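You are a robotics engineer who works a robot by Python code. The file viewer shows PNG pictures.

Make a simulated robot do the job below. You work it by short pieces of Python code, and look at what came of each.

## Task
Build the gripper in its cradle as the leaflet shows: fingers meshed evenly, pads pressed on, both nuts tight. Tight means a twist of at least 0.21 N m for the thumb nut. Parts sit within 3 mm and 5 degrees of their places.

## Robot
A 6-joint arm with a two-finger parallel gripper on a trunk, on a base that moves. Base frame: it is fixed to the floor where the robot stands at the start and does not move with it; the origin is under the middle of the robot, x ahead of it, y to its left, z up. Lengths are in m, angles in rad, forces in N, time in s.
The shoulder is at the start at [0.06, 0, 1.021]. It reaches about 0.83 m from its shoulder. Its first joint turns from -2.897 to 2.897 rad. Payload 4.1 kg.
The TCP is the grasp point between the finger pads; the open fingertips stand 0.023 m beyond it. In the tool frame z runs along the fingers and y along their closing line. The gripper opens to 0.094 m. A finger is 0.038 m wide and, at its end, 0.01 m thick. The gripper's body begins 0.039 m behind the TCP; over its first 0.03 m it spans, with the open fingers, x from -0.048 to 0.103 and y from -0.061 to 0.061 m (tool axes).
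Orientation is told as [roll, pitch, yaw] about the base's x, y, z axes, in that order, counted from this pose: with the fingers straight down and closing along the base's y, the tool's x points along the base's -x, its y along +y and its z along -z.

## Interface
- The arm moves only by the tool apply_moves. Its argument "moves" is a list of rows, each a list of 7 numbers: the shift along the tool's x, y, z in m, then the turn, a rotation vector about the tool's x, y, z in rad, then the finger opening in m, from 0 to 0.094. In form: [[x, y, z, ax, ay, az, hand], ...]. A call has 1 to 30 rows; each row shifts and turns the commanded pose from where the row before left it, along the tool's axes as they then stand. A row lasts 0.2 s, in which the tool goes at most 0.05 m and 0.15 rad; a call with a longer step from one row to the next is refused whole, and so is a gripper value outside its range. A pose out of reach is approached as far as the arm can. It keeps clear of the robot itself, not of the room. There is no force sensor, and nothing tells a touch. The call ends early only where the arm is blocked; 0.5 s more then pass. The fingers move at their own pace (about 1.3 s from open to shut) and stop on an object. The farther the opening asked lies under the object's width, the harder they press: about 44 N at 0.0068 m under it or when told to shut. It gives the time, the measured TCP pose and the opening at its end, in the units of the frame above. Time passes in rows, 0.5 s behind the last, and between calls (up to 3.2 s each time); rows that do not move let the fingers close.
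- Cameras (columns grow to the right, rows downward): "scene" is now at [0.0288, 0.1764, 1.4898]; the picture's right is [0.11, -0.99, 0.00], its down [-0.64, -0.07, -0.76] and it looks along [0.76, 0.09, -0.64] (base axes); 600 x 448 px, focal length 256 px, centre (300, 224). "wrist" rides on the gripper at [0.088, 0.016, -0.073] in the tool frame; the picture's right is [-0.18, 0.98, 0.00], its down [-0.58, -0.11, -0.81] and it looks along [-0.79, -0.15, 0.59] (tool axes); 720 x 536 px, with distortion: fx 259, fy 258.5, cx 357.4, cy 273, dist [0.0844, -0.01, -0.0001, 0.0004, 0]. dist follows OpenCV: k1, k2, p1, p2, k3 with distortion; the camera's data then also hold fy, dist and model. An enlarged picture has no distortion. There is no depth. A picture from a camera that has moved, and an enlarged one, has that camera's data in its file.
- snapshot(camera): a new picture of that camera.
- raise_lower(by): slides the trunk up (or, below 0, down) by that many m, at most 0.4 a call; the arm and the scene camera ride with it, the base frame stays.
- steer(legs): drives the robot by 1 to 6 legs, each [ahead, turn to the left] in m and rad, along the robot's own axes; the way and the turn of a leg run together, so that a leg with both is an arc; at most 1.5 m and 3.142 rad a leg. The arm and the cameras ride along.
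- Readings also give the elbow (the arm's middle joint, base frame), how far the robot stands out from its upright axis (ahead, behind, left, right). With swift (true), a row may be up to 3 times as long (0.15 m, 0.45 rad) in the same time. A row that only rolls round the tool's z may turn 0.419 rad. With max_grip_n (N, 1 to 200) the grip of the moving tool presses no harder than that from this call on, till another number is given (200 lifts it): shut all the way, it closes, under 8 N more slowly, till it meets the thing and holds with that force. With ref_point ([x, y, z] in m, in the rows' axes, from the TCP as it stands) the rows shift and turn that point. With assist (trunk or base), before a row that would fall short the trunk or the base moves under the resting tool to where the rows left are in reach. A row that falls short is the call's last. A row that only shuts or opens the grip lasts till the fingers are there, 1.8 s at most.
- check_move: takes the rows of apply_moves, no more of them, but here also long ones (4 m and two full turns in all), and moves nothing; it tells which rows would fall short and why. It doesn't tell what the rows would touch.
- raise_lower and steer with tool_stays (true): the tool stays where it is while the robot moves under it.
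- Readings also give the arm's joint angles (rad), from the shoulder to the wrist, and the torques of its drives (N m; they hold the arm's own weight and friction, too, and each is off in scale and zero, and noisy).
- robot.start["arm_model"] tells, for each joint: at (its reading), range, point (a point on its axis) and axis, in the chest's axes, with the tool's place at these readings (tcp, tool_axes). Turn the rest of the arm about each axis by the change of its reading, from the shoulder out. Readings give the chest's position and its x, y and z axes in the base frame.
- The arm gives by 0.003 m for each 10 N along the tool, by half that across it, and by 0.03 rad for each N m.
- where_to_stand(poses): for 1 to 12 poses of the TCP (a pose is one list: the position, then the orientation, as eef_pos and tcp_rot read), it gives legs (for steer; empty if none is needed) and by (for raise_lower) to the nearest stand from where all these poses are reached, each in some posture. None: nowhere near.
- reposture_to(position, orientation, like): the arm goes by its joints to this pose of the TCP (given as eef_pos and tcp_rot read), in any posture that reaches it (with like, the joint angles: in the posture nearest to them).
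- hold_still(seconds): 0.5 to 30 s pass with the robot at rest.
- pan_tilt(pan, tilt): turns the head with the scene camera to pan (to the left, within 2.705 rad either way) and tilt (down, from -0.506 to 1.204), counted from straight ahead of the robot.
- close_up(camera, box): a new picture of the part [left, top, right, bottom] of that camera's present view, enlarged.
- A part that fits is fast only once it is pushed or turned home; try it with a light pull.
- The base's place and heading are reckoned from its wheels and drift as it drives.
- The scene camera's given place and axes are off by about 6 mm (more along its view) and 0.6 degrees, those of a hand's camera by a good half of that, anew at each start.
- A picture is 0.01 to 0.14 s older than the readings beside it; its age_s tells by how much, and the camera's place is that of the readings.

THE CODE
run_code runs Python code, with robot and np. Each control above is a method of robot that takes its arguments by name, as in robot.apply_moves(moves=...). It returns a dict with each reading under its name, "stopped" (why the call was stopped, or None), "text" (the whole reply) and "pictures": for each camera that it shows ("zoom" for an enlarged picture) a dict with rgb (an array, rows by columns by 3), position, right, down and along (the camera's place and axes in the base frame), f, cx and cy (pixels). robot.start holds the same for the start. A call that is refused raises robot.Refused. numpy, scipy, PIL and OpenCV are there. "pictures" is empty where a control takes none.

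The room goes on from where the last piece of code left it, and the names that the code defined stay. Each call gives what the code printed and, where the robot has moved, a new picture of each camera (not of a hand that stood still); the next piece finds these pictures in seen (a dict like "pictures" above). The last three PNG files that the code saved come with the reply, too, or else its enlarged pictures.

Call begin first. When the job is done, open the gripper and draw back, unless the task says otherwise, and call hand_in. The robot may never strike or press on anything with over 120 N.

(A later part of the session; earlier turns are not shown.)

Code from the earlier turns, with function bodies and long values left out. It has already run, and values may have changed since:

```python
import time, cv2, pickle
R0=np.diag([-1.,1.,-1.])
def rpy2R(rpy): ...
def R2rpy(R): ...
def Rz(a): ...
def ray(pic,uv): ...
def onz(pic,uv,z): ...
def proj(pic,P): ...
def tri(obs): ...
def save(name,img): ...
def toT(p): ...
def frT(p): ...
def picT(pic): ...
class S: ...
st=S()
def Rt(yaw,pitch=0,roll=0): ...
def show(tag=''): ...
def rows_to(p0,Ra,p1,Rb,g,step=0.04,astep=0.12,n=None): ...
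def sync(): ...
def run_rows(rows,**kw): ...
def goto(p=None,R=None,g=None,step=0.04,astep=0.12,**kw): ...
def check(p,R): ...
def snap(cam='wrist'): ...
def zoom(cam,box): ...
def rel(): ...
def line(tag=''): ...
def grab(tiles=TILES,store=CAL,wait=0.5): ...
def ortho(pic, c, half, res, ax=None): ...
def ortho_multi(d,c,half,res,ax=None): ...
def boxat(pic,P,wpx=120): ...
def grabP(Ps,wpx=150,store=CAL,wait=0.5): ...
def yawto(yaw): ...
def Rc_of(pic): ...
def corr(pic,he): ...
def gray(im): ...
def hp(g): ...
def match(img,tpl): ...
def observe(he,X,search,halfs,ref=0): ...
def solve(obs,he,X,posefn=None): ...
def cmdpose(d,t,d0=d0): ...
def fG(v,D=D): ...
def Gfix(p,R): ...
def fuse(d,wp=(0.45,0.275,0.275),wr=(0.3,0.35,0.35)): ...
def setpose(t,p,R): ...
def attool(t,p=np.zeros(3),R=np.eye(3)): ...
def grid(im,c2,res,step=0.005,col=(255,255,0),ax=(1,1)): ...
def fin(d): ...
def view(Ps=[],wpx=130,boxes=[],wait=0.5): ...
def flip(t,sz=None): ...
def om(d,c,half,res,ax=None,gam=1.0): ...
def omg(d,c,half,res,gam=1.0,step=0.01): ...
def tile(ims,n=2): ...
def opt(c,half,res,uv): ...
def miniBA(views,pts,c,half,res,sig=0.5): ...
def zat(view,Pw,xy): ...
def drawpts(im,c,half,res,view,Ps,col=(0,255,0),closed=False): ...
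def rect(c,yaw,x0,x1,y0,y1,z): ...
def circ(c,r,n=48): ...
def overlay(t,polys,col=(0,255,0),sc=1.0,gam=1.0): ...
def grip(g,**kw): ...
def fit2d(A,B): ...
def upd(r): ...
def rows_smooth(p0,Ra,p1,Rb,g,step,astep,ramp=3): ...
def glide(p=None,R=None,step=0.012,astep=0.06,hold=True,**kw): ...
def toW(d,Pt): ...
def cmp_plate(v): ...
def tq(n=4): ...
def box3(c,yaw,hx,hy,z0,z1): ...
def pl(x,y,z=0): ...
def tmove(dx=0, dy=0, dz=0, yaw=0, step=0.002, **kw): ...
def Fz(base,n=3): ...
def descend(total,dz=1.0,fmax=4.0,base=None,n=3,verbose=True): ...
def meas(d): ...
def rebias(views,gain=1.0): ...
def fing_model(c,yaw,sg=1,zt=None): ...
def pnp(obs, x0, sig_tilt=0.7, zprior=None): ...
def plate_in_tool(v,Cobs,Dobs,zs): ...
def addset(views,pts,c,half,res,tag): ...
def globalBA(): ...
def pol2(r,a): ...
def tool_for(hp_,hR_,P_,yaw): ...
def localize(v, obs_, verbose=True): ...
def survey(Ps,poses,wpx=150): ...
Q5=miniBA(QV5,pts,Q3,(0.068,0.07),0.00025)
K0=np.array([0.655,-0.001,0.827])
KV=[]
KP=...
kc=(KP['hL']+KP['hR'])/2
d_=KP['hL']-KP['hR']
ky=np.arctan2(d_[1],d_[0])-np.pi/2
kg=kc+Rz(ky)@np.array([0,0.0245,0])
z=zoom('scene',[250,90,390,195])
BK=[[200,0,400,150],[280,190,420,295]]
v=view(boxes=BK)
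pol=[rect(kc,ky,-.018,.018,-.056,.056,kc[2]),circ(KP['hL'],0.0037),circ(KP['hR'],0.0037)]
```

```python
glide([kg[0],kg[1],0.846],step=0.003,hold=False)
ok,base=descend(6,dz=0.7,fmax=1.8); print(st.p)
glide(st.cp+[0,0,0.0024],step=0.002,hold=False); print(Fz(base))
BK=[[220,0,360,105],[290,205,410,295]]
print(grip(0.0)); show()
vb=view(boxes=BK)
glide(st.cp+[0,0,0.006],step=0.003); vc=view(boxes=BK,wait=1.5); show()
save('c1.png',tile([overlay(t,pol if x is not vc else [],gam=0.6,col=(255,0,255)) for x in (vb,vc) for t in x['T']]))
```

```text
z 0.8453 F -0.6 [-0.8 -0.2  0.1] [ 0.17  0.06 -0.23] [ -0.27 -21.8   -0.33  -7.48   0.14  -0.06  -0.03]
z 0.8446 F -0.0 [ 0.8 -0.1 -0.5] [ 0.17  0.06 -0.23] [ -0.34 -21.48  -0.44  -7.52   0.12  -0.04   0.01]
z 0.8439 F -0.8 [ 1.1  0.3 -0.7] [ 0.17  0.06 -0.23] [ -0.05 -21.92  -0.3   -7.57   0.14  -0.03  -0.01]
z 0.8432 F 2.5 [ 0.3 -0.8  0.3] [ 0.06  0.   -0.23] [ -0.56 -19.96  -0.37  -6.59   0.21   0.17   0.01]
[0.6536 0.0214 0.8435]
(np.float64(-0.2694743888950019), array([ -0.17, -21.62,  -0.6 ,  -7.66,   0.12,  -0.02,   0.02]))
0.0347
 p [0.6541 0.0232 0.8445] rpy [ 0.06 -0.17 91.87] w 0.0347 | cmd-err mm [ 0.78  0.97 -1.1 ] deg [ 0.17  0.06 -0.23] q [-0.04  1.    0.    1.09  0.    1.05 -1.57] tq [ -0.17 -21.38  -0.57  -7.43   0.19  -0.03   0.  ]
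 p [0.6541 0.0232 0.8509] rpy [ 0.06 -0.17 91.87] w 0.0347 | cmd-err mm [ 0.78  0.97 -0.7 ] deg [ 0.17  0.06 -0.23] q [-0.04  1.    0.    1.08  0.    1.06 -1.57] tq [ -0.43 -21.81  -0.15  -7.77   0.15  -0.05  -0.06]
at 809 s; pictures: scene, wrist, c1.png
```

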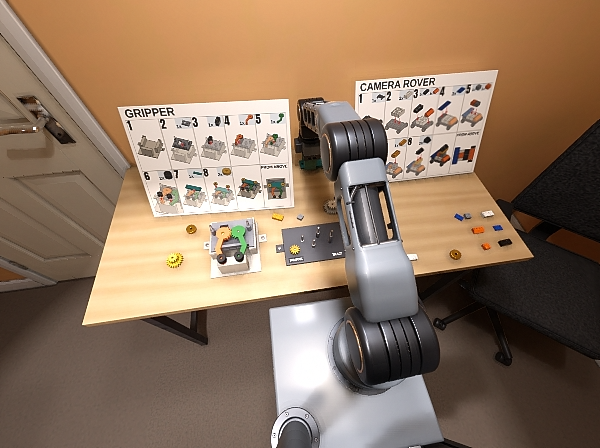

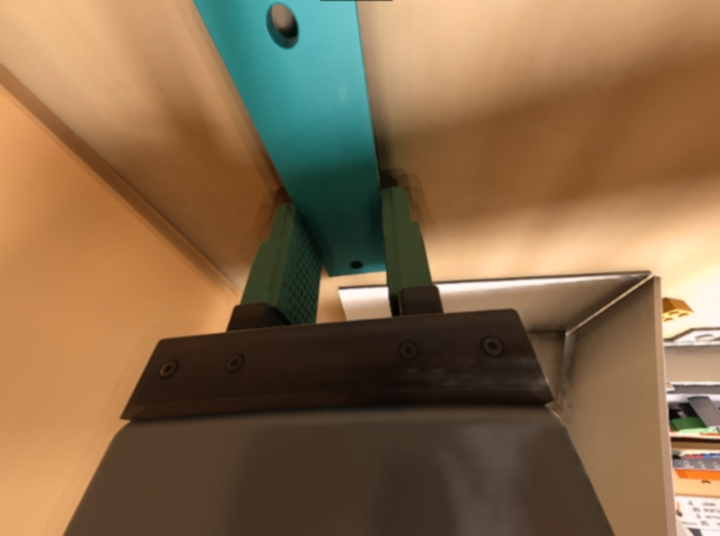

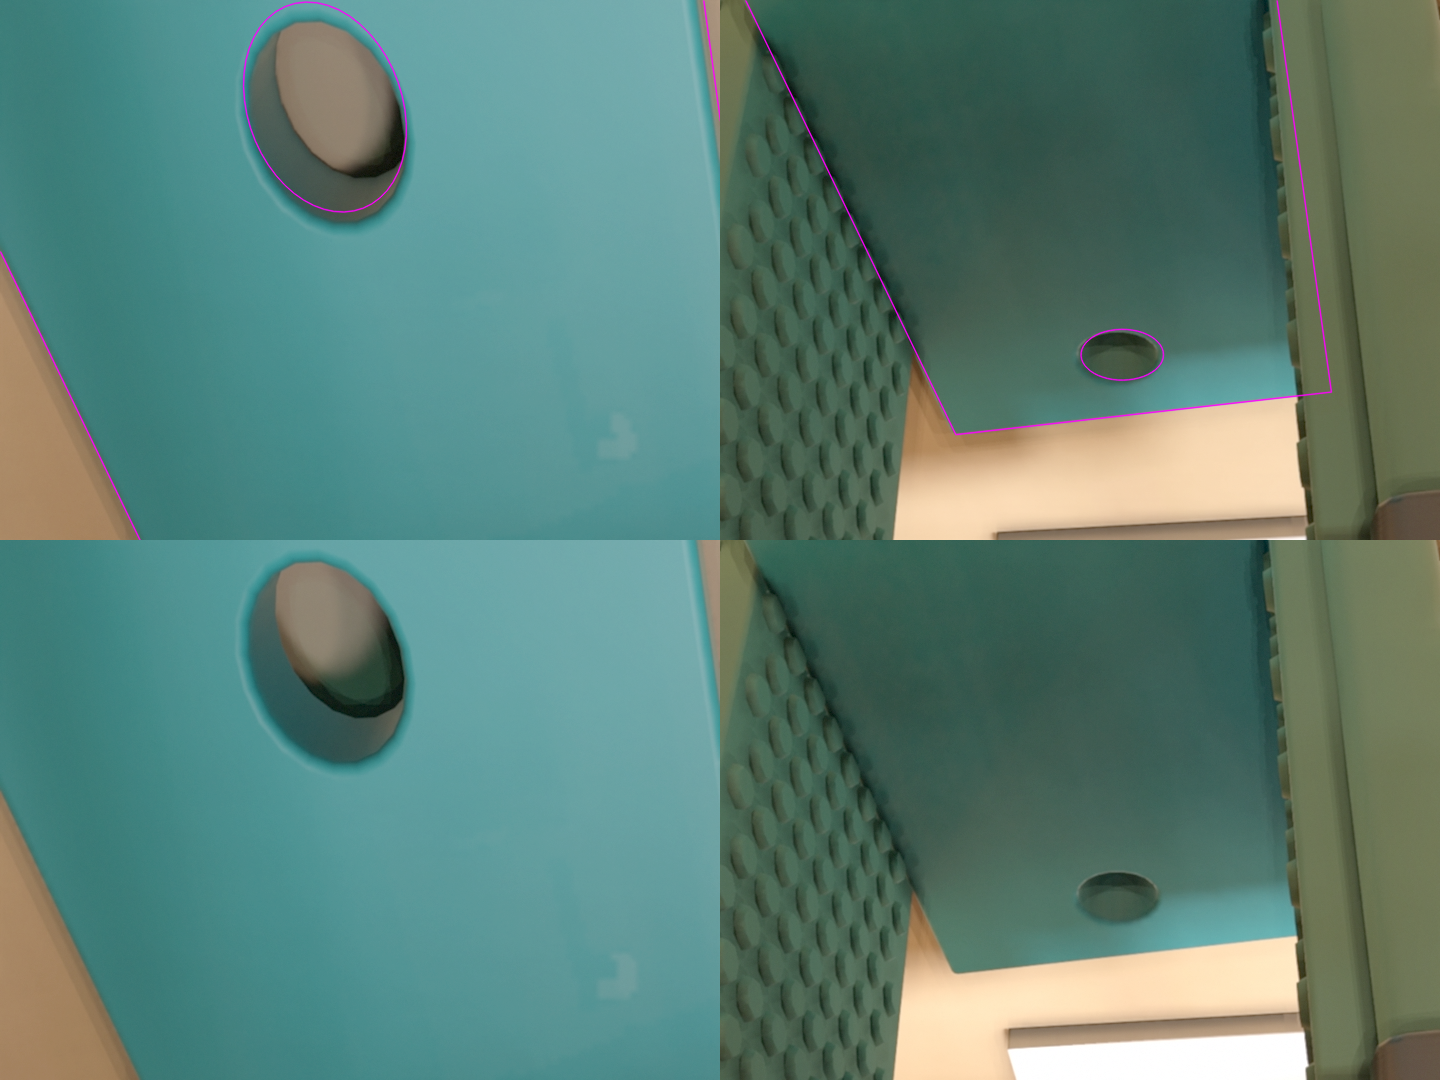

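```python
zt=vb['fp'][2]-kc[2]; print(zt)
for zz in (zt-0.0005,zt,zt+0.0005):
    a=onz(attool(vc['tiles'][0]),(327,123),zz); b=onz(attool(vc['tiles'][1]),(398,357),zz); print(a*1000,b*1000,np.linalg.norm(a-b)*1000)
hRt=onz(attool(vc['tiles'][0]),(327,123),zt+0.0004); hLt=onz(attool(vc['tiles'][1]),(398,357),zt+0.0004)
glide([0.64,0.026,0.872],step=0.005); glide([0.57,0.028,0.885],step=0.006); glide([0.46,0.029,0.93],step=0.009); print(st.w)
SL=np.array([0.3950,0.3240,0.9064]); SR=np.array([0.3960,0.2301,0.9064])
d_=SL-SR; yw=np.arctan2(d_[1],d_[0]); a=R0@(hLt-hRt); Rk=Rz(yw-np.arctan2(a[1],a[0]))@R0
tgt=(SL+SR)/2+[0,0,0.008+0.012]-Rk@((hLt+hRt)/2); print(tgt,np.degrees(R2rpy(Rk)))
glide([0.41,0.05,0.965],step=0.009)
glide([tgt[0],tgt[1],0.965],Rk,step=0.011); glide(tgt,step=0.005); st.yaw=90
BK=[[220,0,360,105],[290,175,410,265],[150,60,350,210]]
v=view(boxes=BK); show()
pol=[circ(SL,0.002),circ(SR,0.002)]
save('c1.png',tile([overlay(t,pol,gam=0.8,col=(255,0,255)) for t in v['T']]))
```

```text
0.017128218360009217
[71.841   0.0518 16.6282] [-21.183    0.0862  16.6282] 93.02395720657974
[71.7554 -0.0687 17.1282] [-21.8117  -0.0341  17.1282] 93.56705608244856
[71.6698 -0.1891 17.6282] [-22.4404  -0.1543  17.6282] 94.11015495831737
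0.0347
[0.3951 0.3017 0.9439] [ 0.     0.    90.589]
 p [0.3956 0.3047 0.9428] rpy [ 0.06  0.17 90.27] w 0.0347 | cmd-err mm [ 0.51  2.93 -1.13] deg [-0.17  0.06 -0.32] q [-0.74  0.42  0.    1.78  0.    0.94 -0.84] tq [ -0.11 -15.25  -0.34  -7.11   0.13  -0.05   0.  ]
at 828 s; pictures: scene, wrist, c1.png
```

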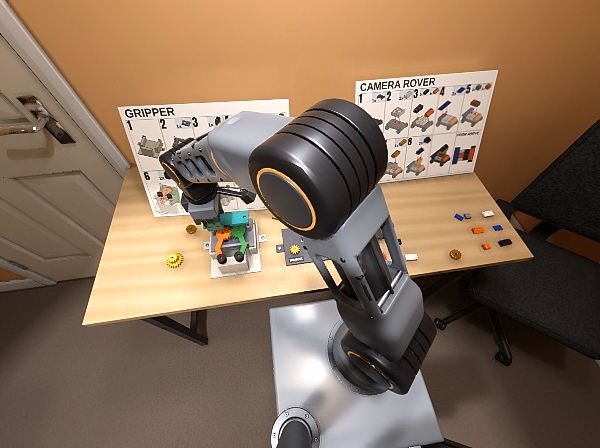

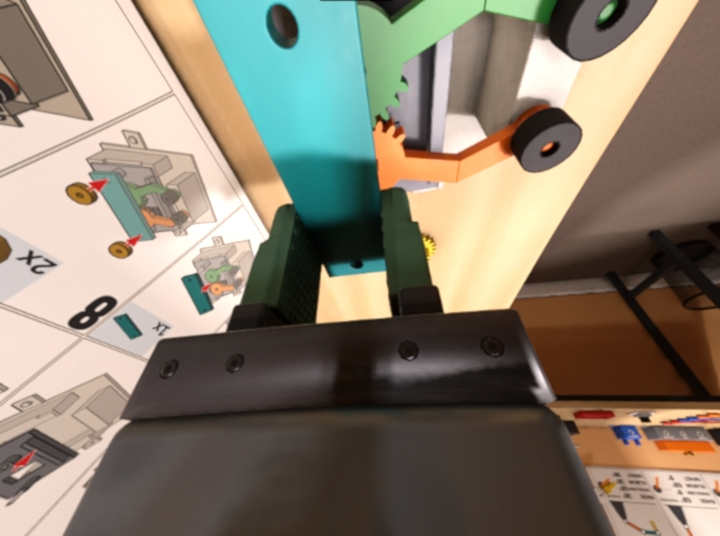

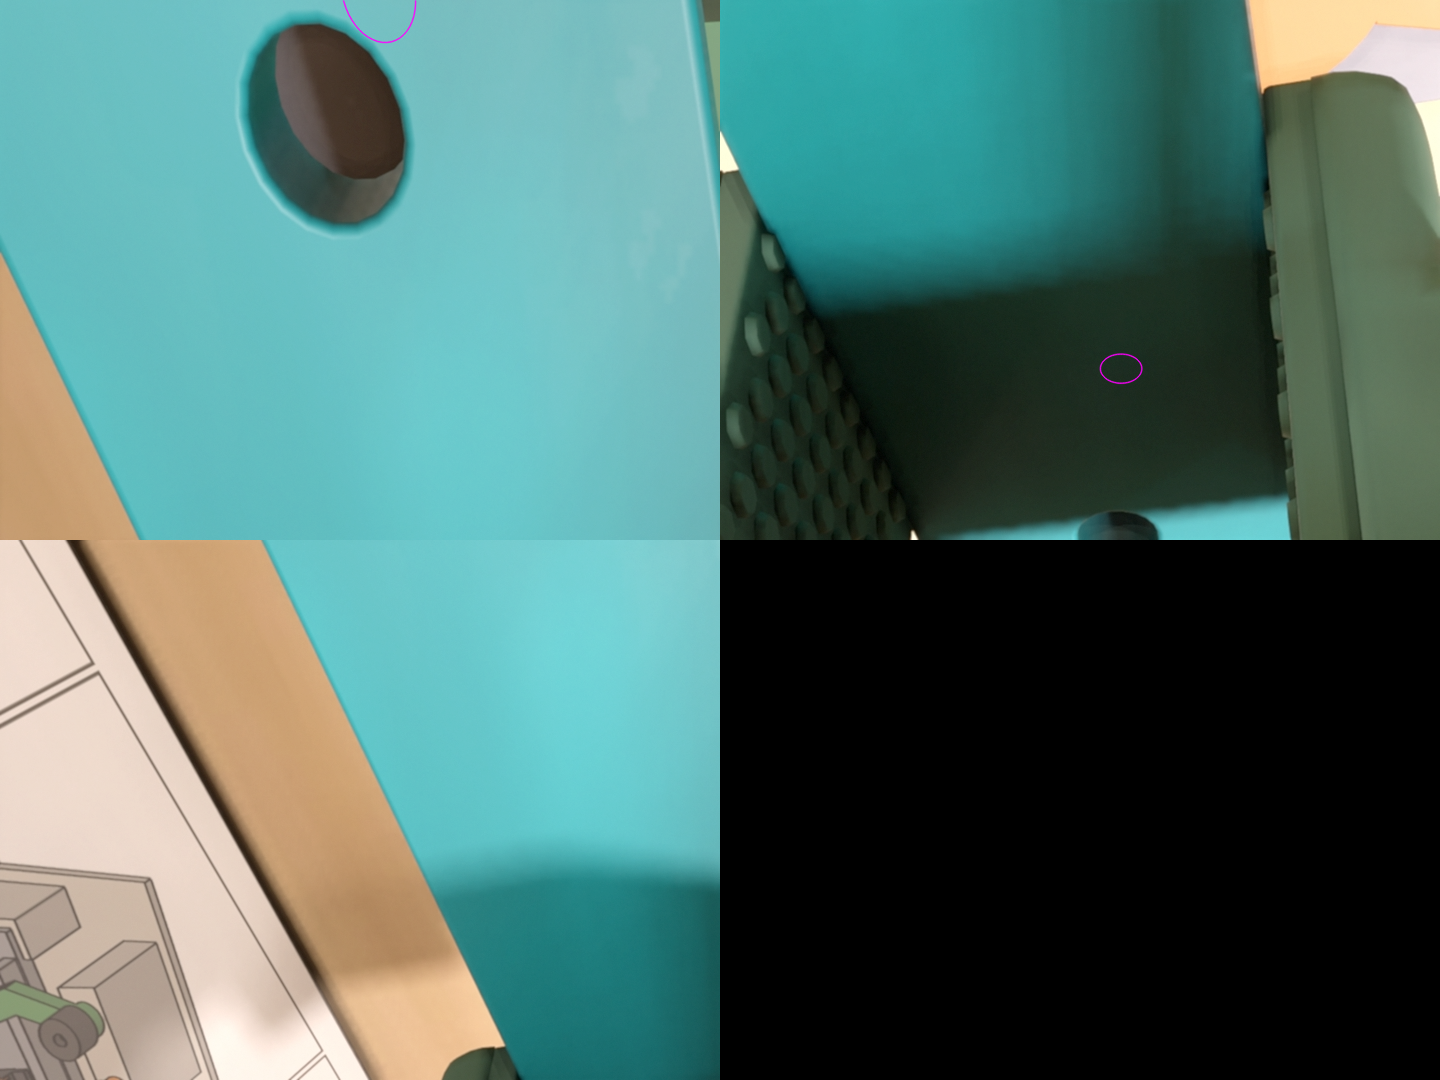

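```python
glide(st.cp+[0,-0.0008,-0.009],step=0.003)
v=view([Q5['op'],Q5['gp']],boxes=BK[:1]); show(); print((meas(v)[0]-st.cp)*1000)
pol=[circ(SL,0.002),circ(SR,0.002),circ(Q5['op'],0.011),circ(Q5['gp'],0.011),circ(Q5['op'],0.0033),circ(Q5['gp'],0.0033)]
save('c1.png',tile([overlay(t,pol,gam=0.6,col=(255,0,255)) for t in v['T']]))
```

```text
p [0.3959 0.3038 0.9329] rpy [ 0.06  0.17 90.27] w 0.0347 | cmd-err mm [ 0.79  2.85 -2.03] deg [-0.17  0.06 -0.32] q [-0.74  0.44  0.    1.8   0.    0.91 -0.84] tq [ -0.15 -15.09  -0.23  -7.56   0.1   -0.01   0.03]
[ 1.3544  2.7012 -1.5287]
at 830 s; pictures: scene, wrist, c1.png
```

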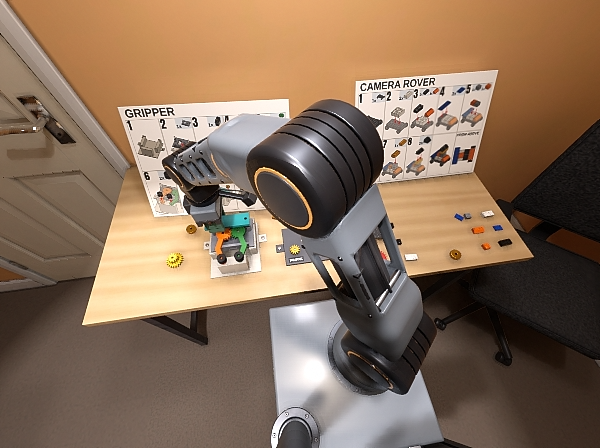

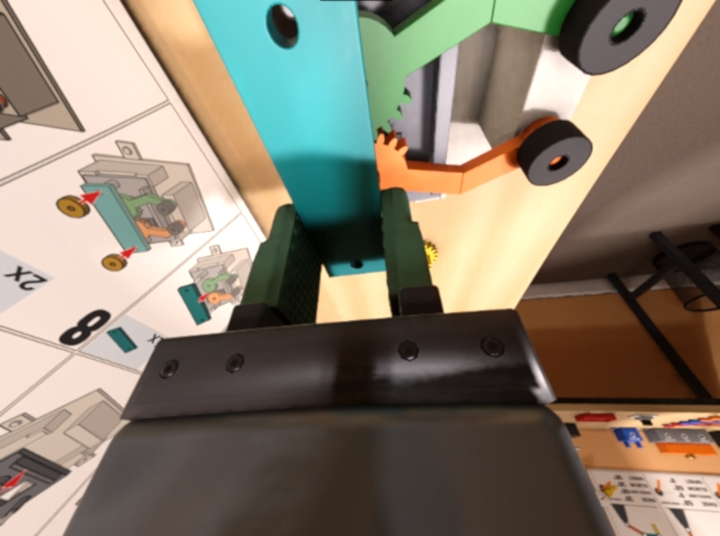

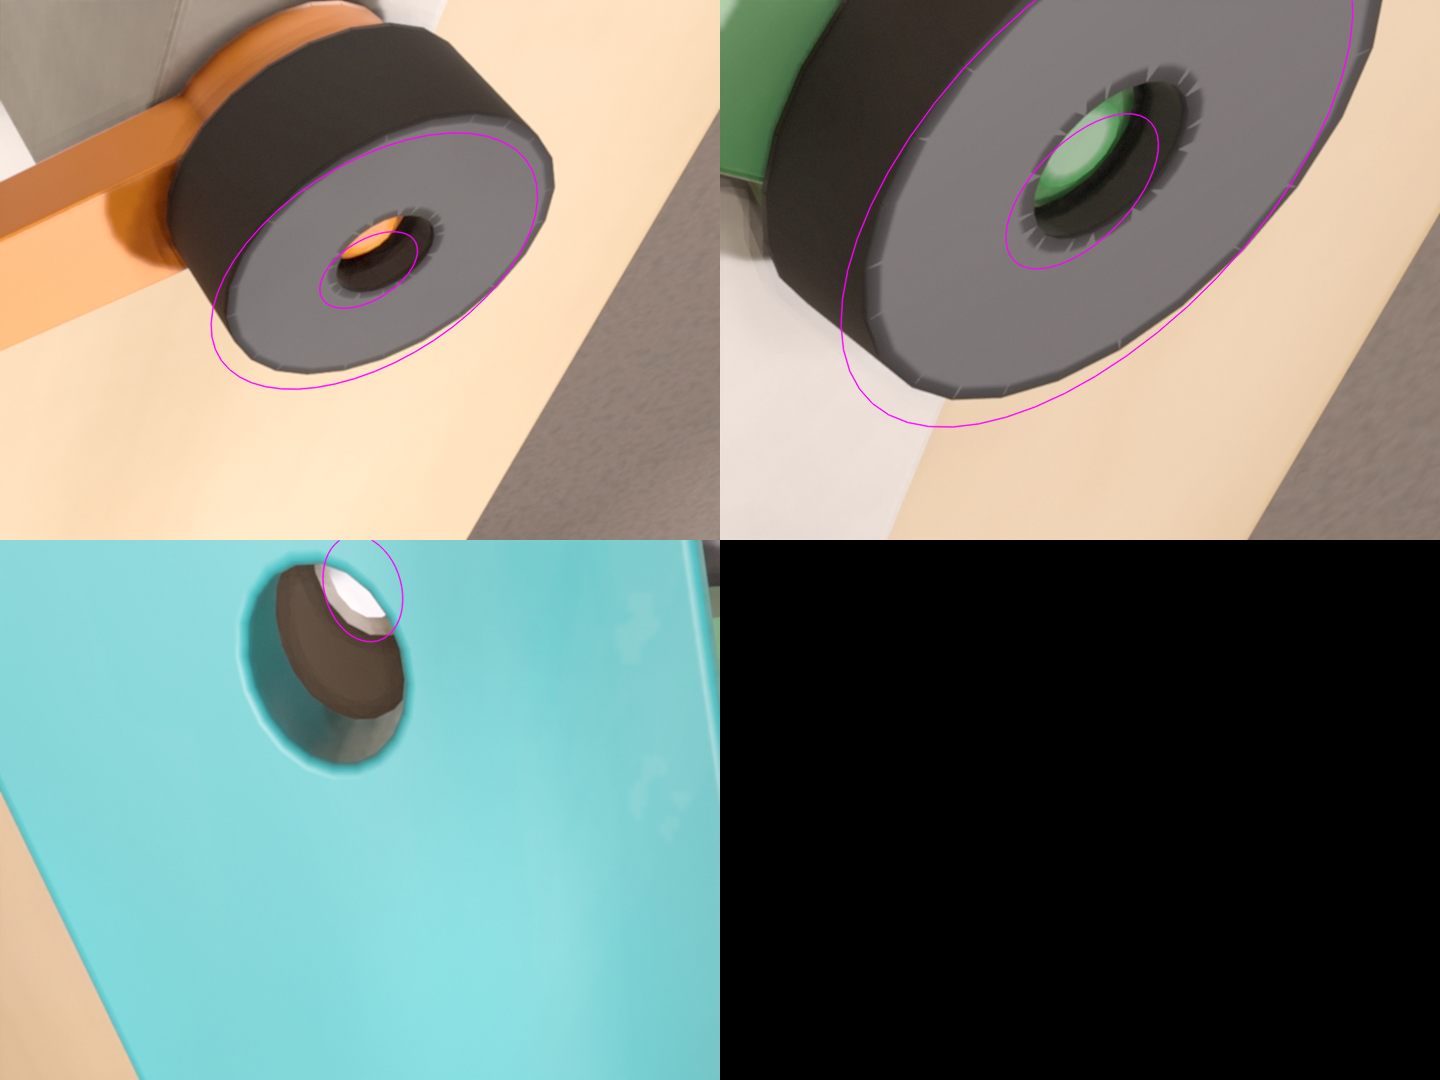

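```python
e=localize(v,[(0,(385,253),Q5['op']),(1,(389,160),Q5['gp']),(2,(366,25),SR)])
hw=toW(e,[hLt,hRt]); print((hw-[SL,SR])*1000)
d=np.mean([SL,SR]-hw,0); dy_=hw[0]-hw[1]; dyaw=yw-np.arctan2(dy_[1],dy_[0]); print(np.degrees(dyaw))
glide(st.cp+[d[0],d[1],0],Rz(dyaw)@st.cR,step=0.002)
v=view(boxes=BK[:1]); show()
ok,base=descend(9,dz=1.5,fmax=2.5,n=2)
v2_=view(boxes=[BK[0],[290,205,410,295]])
save('c1.png',tile([t['rgb'] for t in v['T']+v2_['T']]))
```

```text
loc [0.65 1.15 0.04] res [0.23 0.16 0.34]
[[ 1.461   1.8543 10.1589]
 [ 1.1296  1.7553 10.33  ]]
0.20264755513628752
 p [0.394  0.3006 0.9331] rpy [ 0.06  0.   90.9 ] w 0.0347 | cmd-err mm [ 0.18  1.44 -1.83] deg [-0.    0.06  0.11] q [-0.74  0.43  0.    1.81  0.    0.91 -0.85] tq [ -0.4  -14.59  -0.55  -7.29   0.14   0.    -0.01]
z 0.9334 F -0.9 [ 0.9  2.2 -1.5] [-0.    0.06  0.11] [ -0.48 -15.34  -0.38  -7.25   0.07  -0.08   0.02]
z 0.9319 F -0.4 [ 1.5  2.8 -0.7] [-0.    0.06  0.11] [ -0.17 -15.1   -0.68  -7.08   0.16  -0.09  -0.03]
z 0.9304 F -0.0 [0.7 2.3 0.9] [-0.    0.06  0.11] [ -0.19 -14.94  -0.42  -7.3    0.12  -0.02  -0.  ]
z 0.9289 F -0.9 [ 1.1  2.5 -0.9] [-0.    0.06  0.11] [ -0.2  -15.34  -0.4   -7.18   0.18  -0.01  -0.01]
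z 0.9274 F -0.6 [ 1.9  2.  -0.9] [-0.    0.06  0.11] [  0.08 -15.18  -0.46  -7.56   0.04  -0.08  -0.04]
z 0.9259 F -0.4 [ 1.8  2.4 -0.9] [-0.    0.06  0.11] [ -0.49 -15.12  -0.38  -7.38   0.09  -0.01  -0.05]
at 843 s; pictures: scene, wrist, c1.png
```

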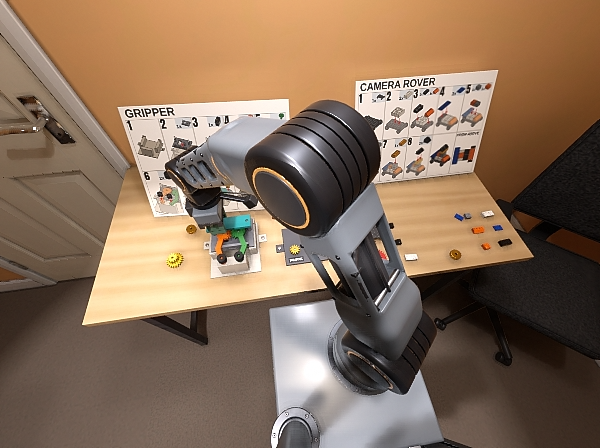

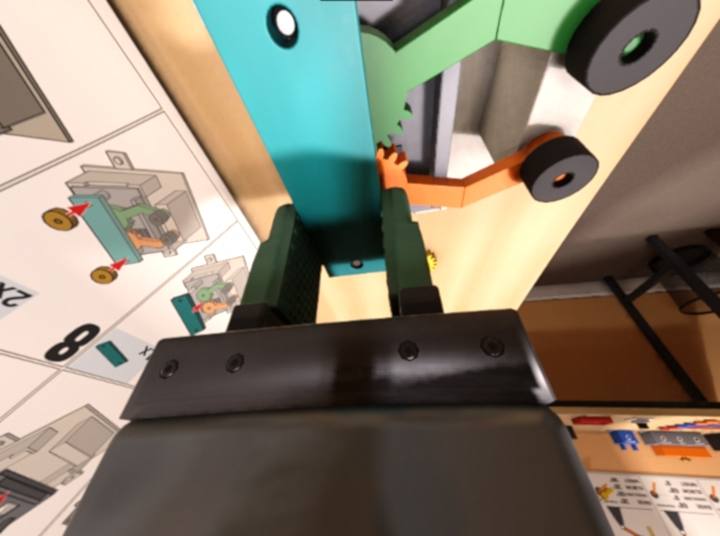

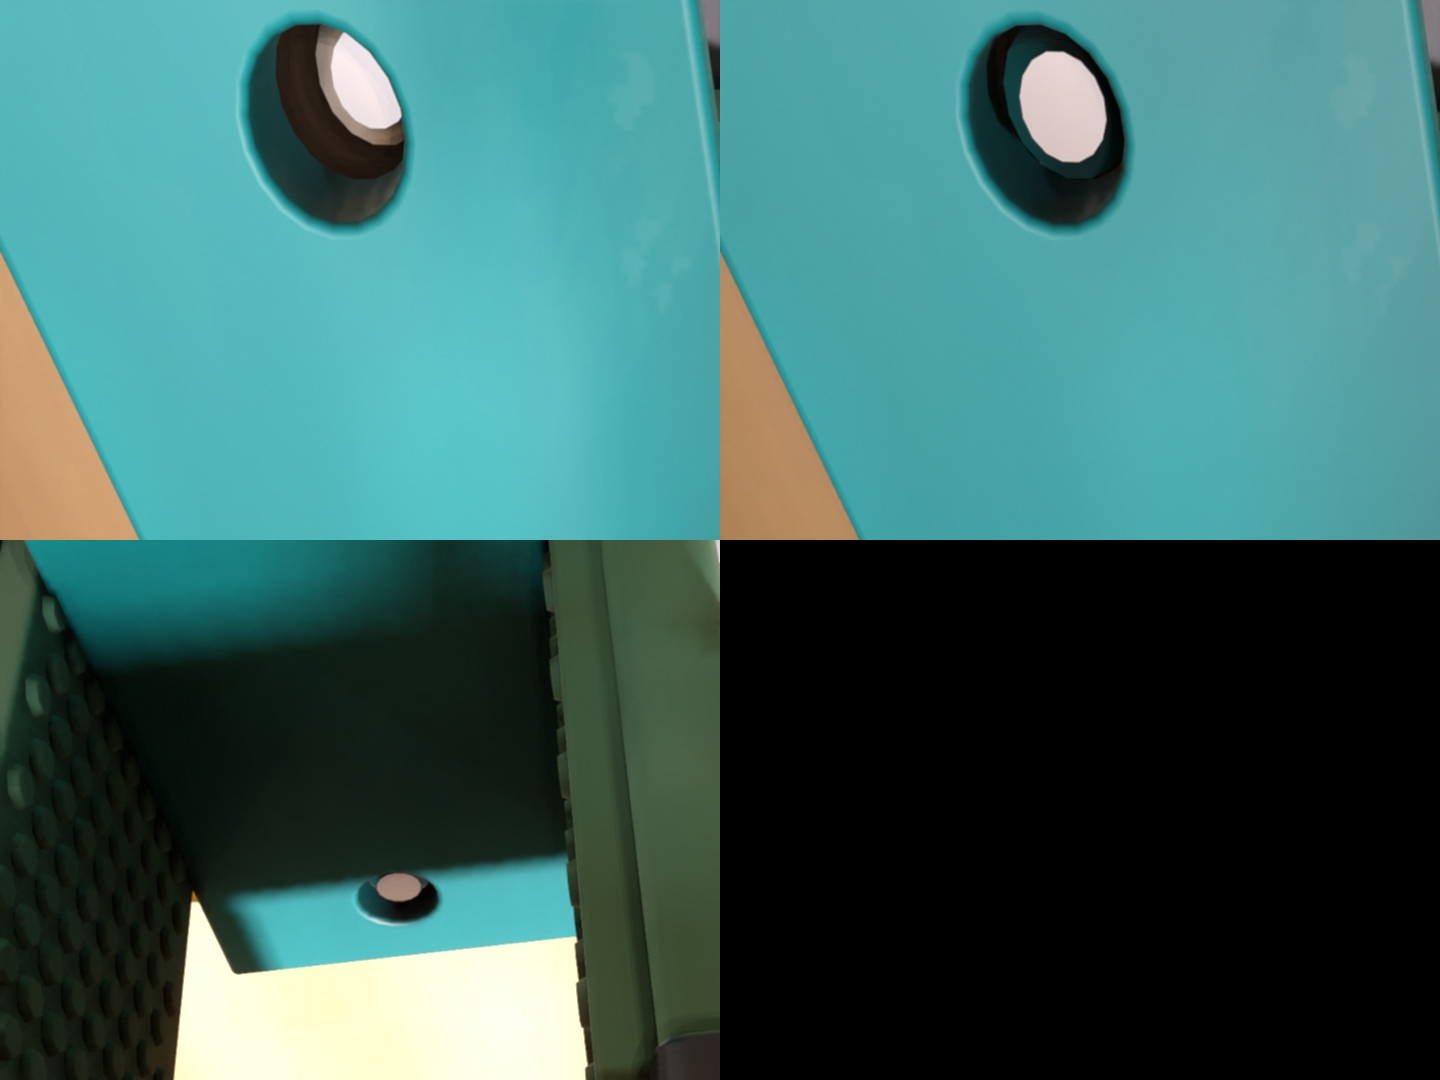

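```python
ok,_=descend(12,dz=3,fmax=2.5,base=base,n=2)
if ok: ok,_=descend(7,dz=0.8,fmax=3.5,base=base,n=3)
print(st.p)
v=view(boxes=[BK[0],[290,205,410,295]]); save('c1.png',tile([t['rgb'] for t in v['T']]))
```

```text
z 0.9229 F -1.6 [ 0.6  2.4 -1.7] [-0.    0.06  0.11] [ -0.28 -15.63  -0.43  -7.2    0.1   -0.     0.02]
z 0.9199 F -1.1 [ 2.   3.1 -0.5] [-0.    0.06  0.11] [ -0.46 -15.42  -0.38  -6.9    0.11   0.01   0.02]
z 0.9169 F -1.2 [ 2.1  3.2 -1.5] [-0.    0.06  0.11] [ -0.24 -15.48  -0.39  -6.97   0.12  -0.04  -0.02]
z 0.9139 F -1.2 [-0.9  2.  -1.8] [-0.    0.06  0.11] [ -0.22 -15.46  -0.22  -6.79   0.12  -0.02   0.  ]
z 0.9131 F -0.6 [-0.9  2.2 -1.4] [-0.    0.06  0.11] [ -0.18 -15.2   -0.39  -7.38   0.13  -0.05   0.02]
z 0.9123 F -1.4 [ 2.3  3.3 -1.7] [-0.    0.06  0.11] [  0.02 -15.56  -0.46  -7.15   0.12  -0.02   0.02]
z 0.9115 F -1.6 [ 2.3  3.3 -0.9] [-0.    0.06  0.11] [ -0.25 -15.62  -0.53  -7.05   0.14  -0.01  -0.  ]
z 0.9107 F 2.1 [-0.2  2.6 -0.3] [0.11 0.06 0.11] [ -0.32 -13.99  -0.35  -6.41   0.16  -0.01  -0.02]
z 0.9099 F 2.5 [ 1.2  1.8 -0.8] [0.17 0.   0.11] [ -0.66 -13.81  -0.3   -6.08   0.11  -0.02   0.03]
z 0.9091 F 4.5 [ 1.2  1.8 -0. ] [0.17 0.   0.11] [ -0.51 -12.92  -0.49  -5.5    0.18  -0.09  -0.01]
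[0.395  0.3009 0.9091]
at 862 s; pictures: scene, wrist, c1.png
```

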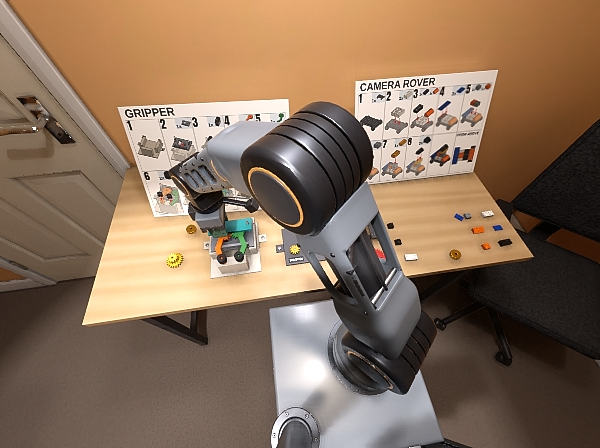

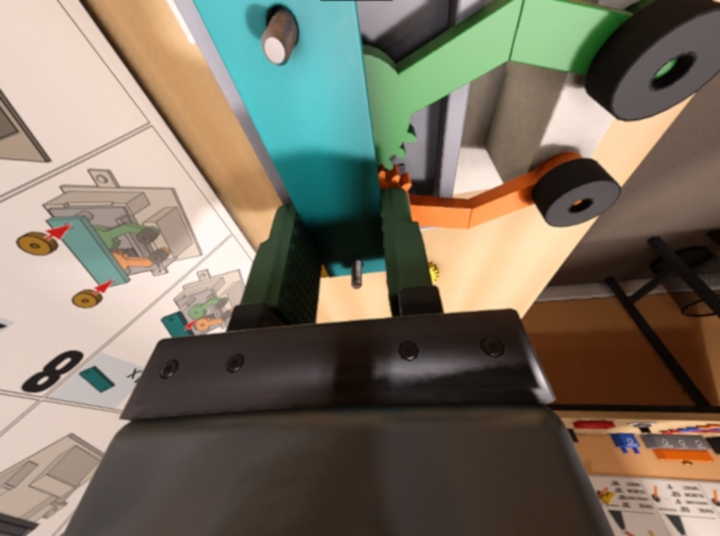

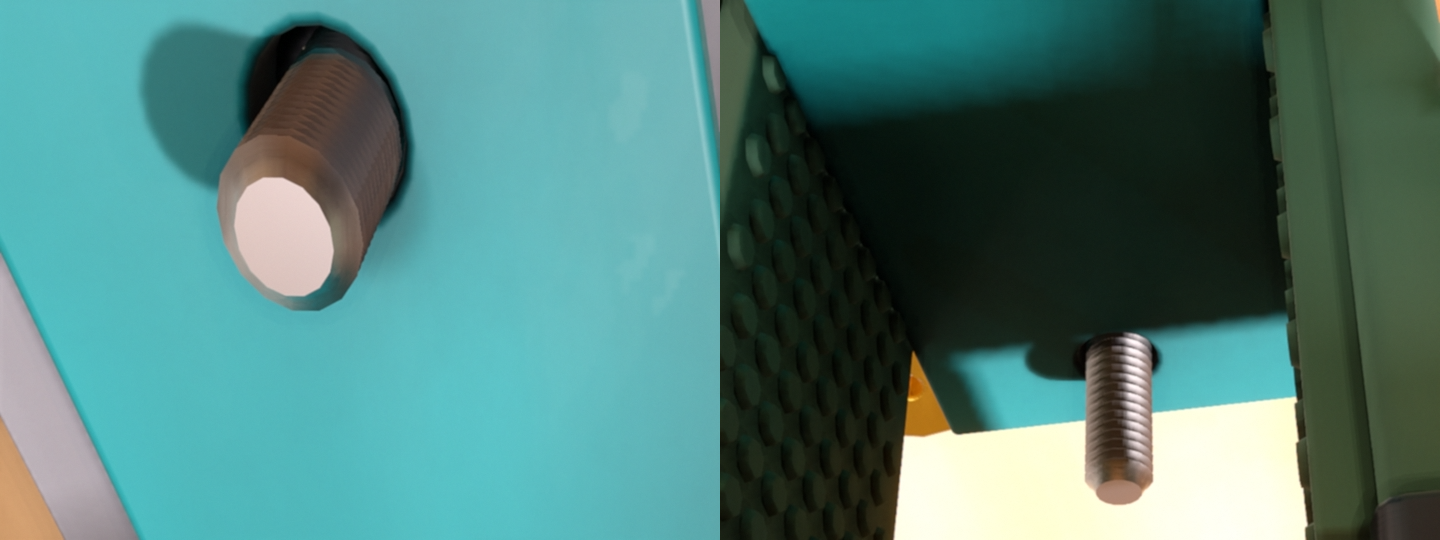

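```python
glide(st.cp+[0,0,0.0012],step=0.002)
print(grip(0.045))
glide(st.cp+[0,0,0.04],step=0.005,hold=False)
goto([0.39,0.28,0.985],g=0.07)
QV6=survey([SL,SR],[(0.395,0.29,0.985,90),(0.40,0.277,0.985,0),(0.395,0.265,0.985,-90)],wpx=130)
Q6c=np.array([0.3955,0.277,0.892])
save('c1.png',tile([omg(d,Q6c,(0.07,0.03),0.00017,gam=0.9) for d in QV6],2))
N0=np.array([0.43,0.39,0.8328])
NV=survey([N0],[(0.42,0.39,0.965,-80),(0.42,0.39,0.965,0),(0.41,0.39,0.965,70)],wpx=150)
save('c2.png',tile([omg(d,N0,(0.035,0.035),0.00013,gam=0.9) for d in NV],3))
```

```text
0.0445
[ 0.4  1.5 -1.3]
[ 0.3  1.4 -0.8]
[ 1.   1.5 -0.8]
[ 0.7  1.  -1.3]
[ 0.5  1.8 -1.3]
[ 0.2  1.1 -1.6]
at 884 s; pictures: scene, wrist, c1.png, c2.png
```

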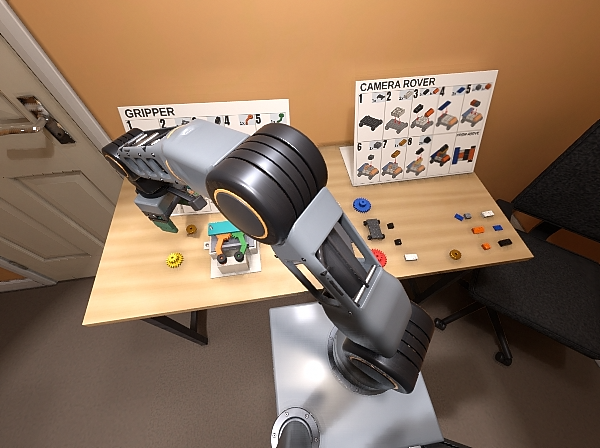

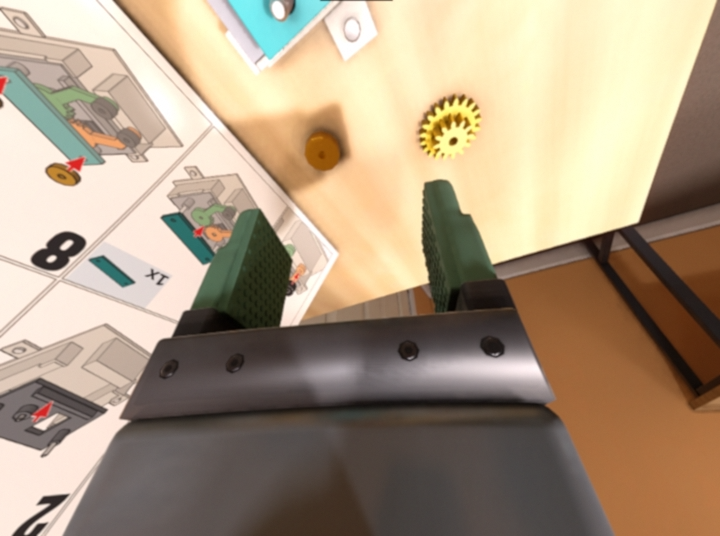

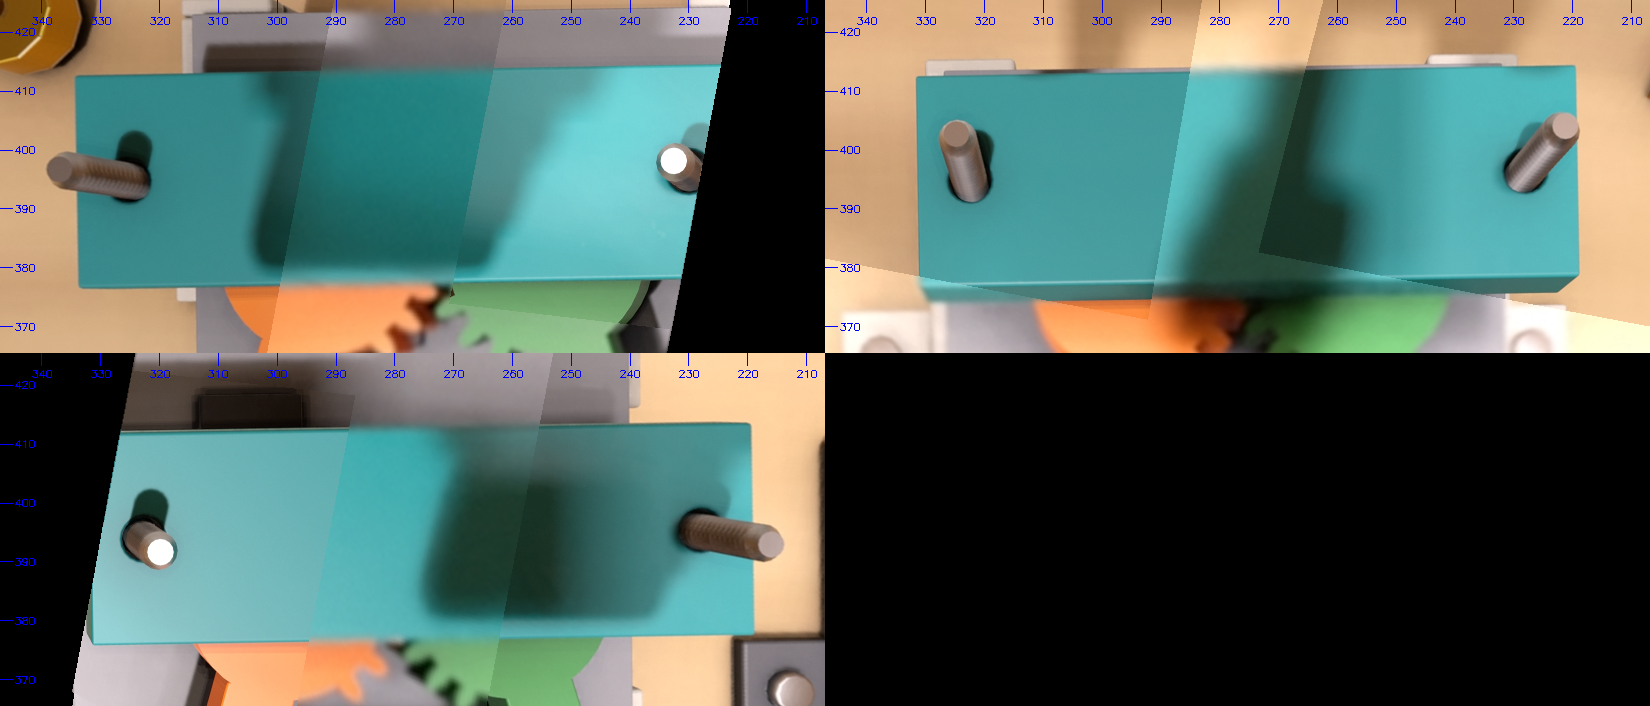

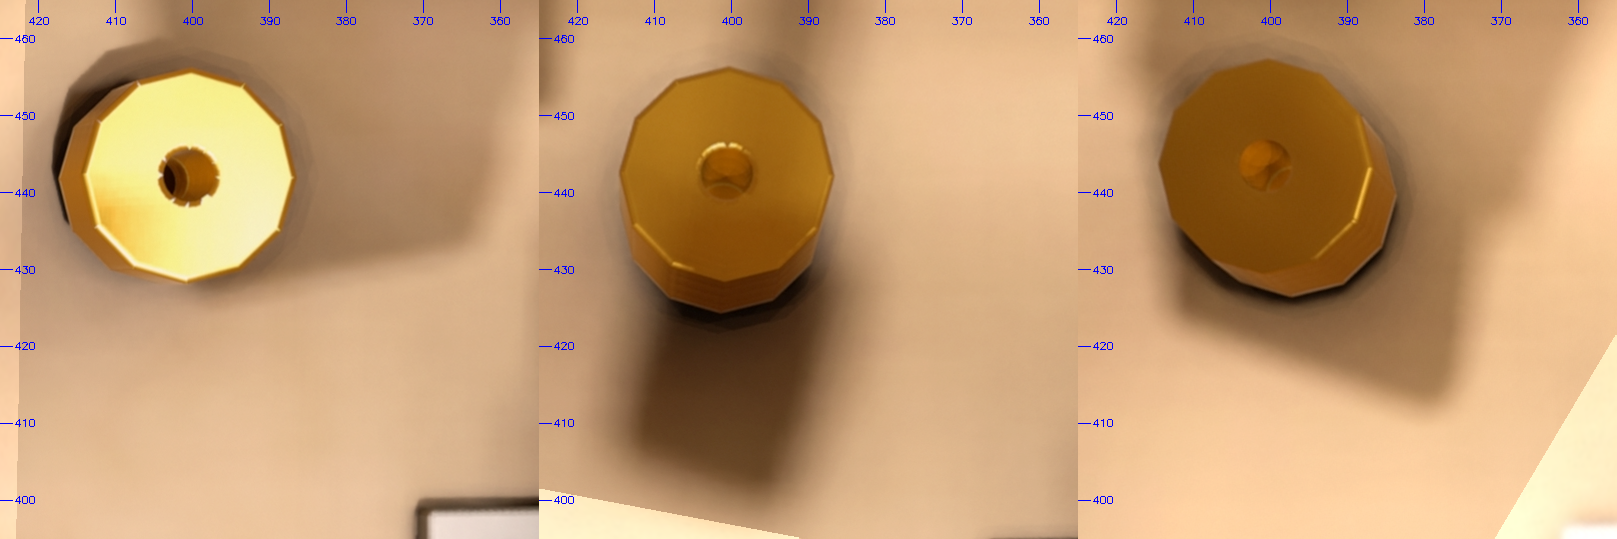

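```python
def shiftall(D_,dp): return {k:v_+dp for k,v_ in D_.items()}
Q6=miniBA(QV6,dict(sl=[(60,169),(131,133),(160,199)],sr=[(673,160),(740,126),(771,191)]),Q6c,(0.07,0.03),0.00017)
NP=miniBA(NV,dict(c=[(189,176),(187,172),(188,165)],n1=[(191,68),(189,66),(190,58)],n2=[(186,284),(186,281),(186,273)]),N0,(0.035,0.035),0.00013)
cp0=st.cp.copy(); rebias(QV6+NV); db=st.cp-cp0
Q6=shiftall(Q6,0.45*db); NP=shiftall(NP,0.45*db); print(Q6,NP['c'])
SL,SR=Q6['sl'],Q6['sr']
nc=NP['c']; d_=NP['n1']-NP['n2']; ny=np.degrees(np.arctan2(d_[1],d_[0]))+15; print(ny)
goto([nc[0]-0.01,nc[1],0.95],Rt(ny),g=0.045); st.yaw=ny
glide([nc[0],nc[1],0.90],step=0.01,hold=False)
glide([nc[0],nc[1],0.860],step=0.006,hold=False); print(tq(2))
BN=[[280,160,420,265]]
v=view(boxes=BN); show()
def ngon(c,yawdeg,r=0.014): a=np.radians(yawdeg+15+30*np.arange(13)); return np.array(c)+r*np.c_[np.cos(a),np.sin(a),0*a]
pol=[ngon(nc,ny),ngon(nc-[0,0,0.009],ny),circ(nc,0.0035)]
save('c1.png',overlay(v['T'][0],pol,sc=1.5,gam=0.8,col=(0,0,255)))
```

```text
view offsets [[-0.29, -0.25, -0.22], [0.25, 0.66, 0.26], [0.03, -0.19, -0.03]]
sl [394.2 323.  908.3] [0.06, 0.08, 0.06]
sr [395.4 229.6 908.1] [0.09, 0.06, 0.04]
view offsets [[0.39, -0.05, 0.01], [0.12, -0.11, 0.08], [-0.8, 0.16, -0.09]]
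c [442.5 400.5 833.2] [0.05, 0.06, 0.05]
n1 [456.4 400.3 833.1] [0.07, 0.06, 0.01]
n2 [428.5 400.8 833.1] [0.08, 0.08, 0.07]
bias mm [ 0.95  2.5  -2.12] deg [-0.09 -0.02 -0.18]
{'sl': array([0.3946, 0.3241, 0.9074]), 'sr': array([0.3959, 0.2307, 0.9072])} [0.4429 0.4016 0.8323]
13.956152579197123
[ -0.22 -20.28  -0.3   -7.44   0.18  -0.05   0.  ]
 p [0.4435 0.4021 0.8599] rpy [ 0.11 -0.06 14.01] w 0.0446 | cmd-err mm [ 0.57  0.45 -0.1 ] deg [ 0.13 -0.03  0.05] q [-0.81  0.84  0.    1.34  0.    0.96  0.56] tq [ -0.43 -20.01  -0.5   -7.17   0.18  -0.09   0.  ]
at 892 s; pictures: scene, wrist, c1.png
```

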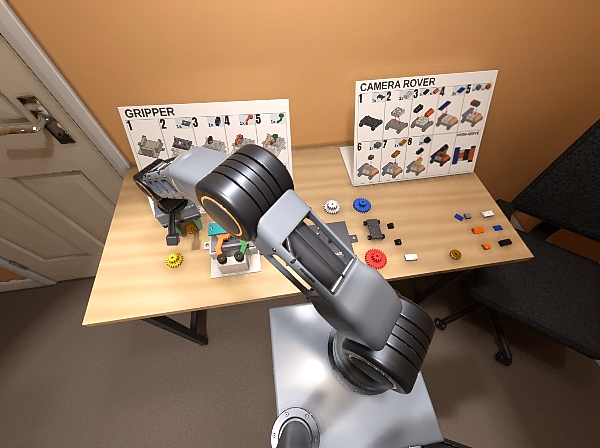

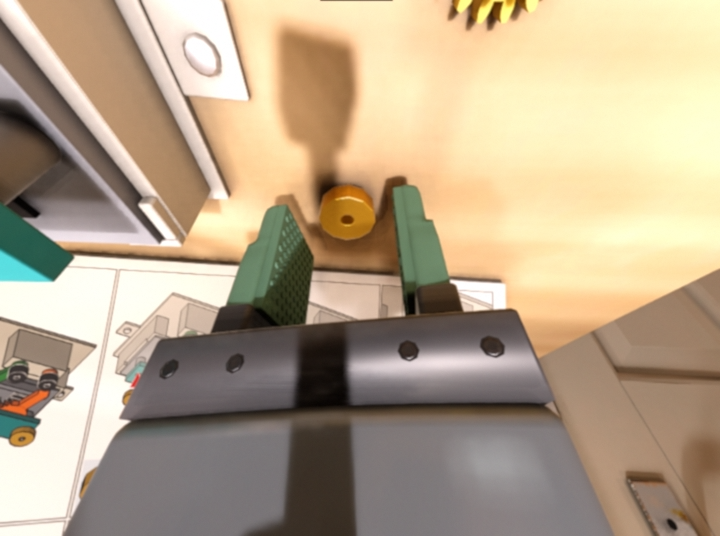

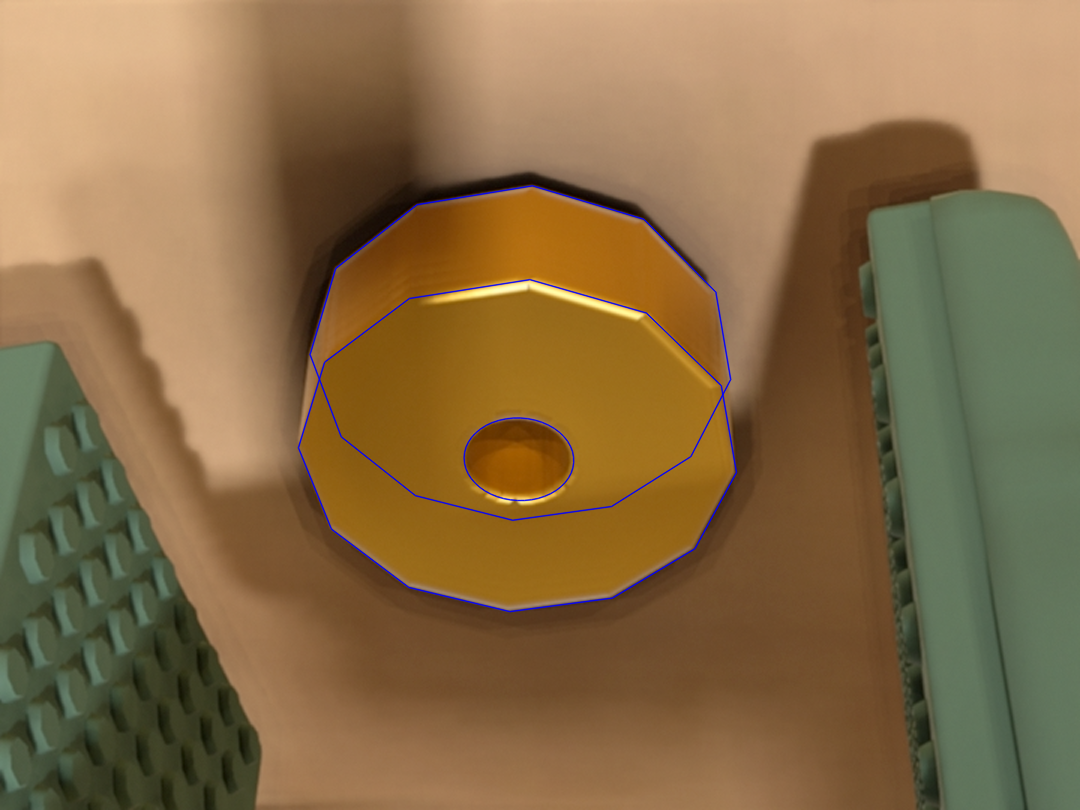

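```python
print((v['fR'].T@(nc-v['fp'])*1000).round(2))
glide([nc[0]-0.0003,nc[1]-0.0002,0.8462],step=0.003,hold=False); print(tq(2))
BN=[[285,185,405,275]]
va=view(boxes=BN)
print(grip(0.0)); vb=view(boxes=BN); show()
glide(st.cp+[0,0,0.006],step=0.003); vc=view(boxes=BN,wait=1.0); show()
print((vb['fR'].T@(nc-vb['fp'])*1000).round(2))
save('c1.png',tile([overlay(x['T'][0],pol if x is not vc else [],gam=0.8,col=(0,0,255)) for x in (va,vb,vc)]))
```

```text
[ 0.57 -0.33 27.84]
[ -0.37 -20.02  -0.39  -7.26   0.15  -0.08   0.04]
0.0256
 p [0.4414 0.4007 0.847 ] rpy [ 0.11 -0.11 14.01] w 0.0257 | cmd-err mm [-1.24 -0.74  0.8 ] deg [ 0.14 -0.08  0.05] q [-0.81  0.86  0.    1.35  0.    0.93  0.56] tq [  0.04 -19.91  -0.87  -7.32   0.12  -0.05  -0.02]
 p [0.4411 0.401  0.8516] rpy [ 0.11 -0.11 14.01] w 0.0257 | cmd-err mm [-1.57 -0.49 -0.6 ] deg [ 0.14 -0.08  0.05] q [-0.81  0.86  0.    1.35  0.    0.94  0.57] tq [ -0.08 -20.11  -0.38  -7.57   0.16  -0.04  -0.01]
[-0.8   0.6  14.32]
at 899 s; pictures: scene, wrist, c1.png
```

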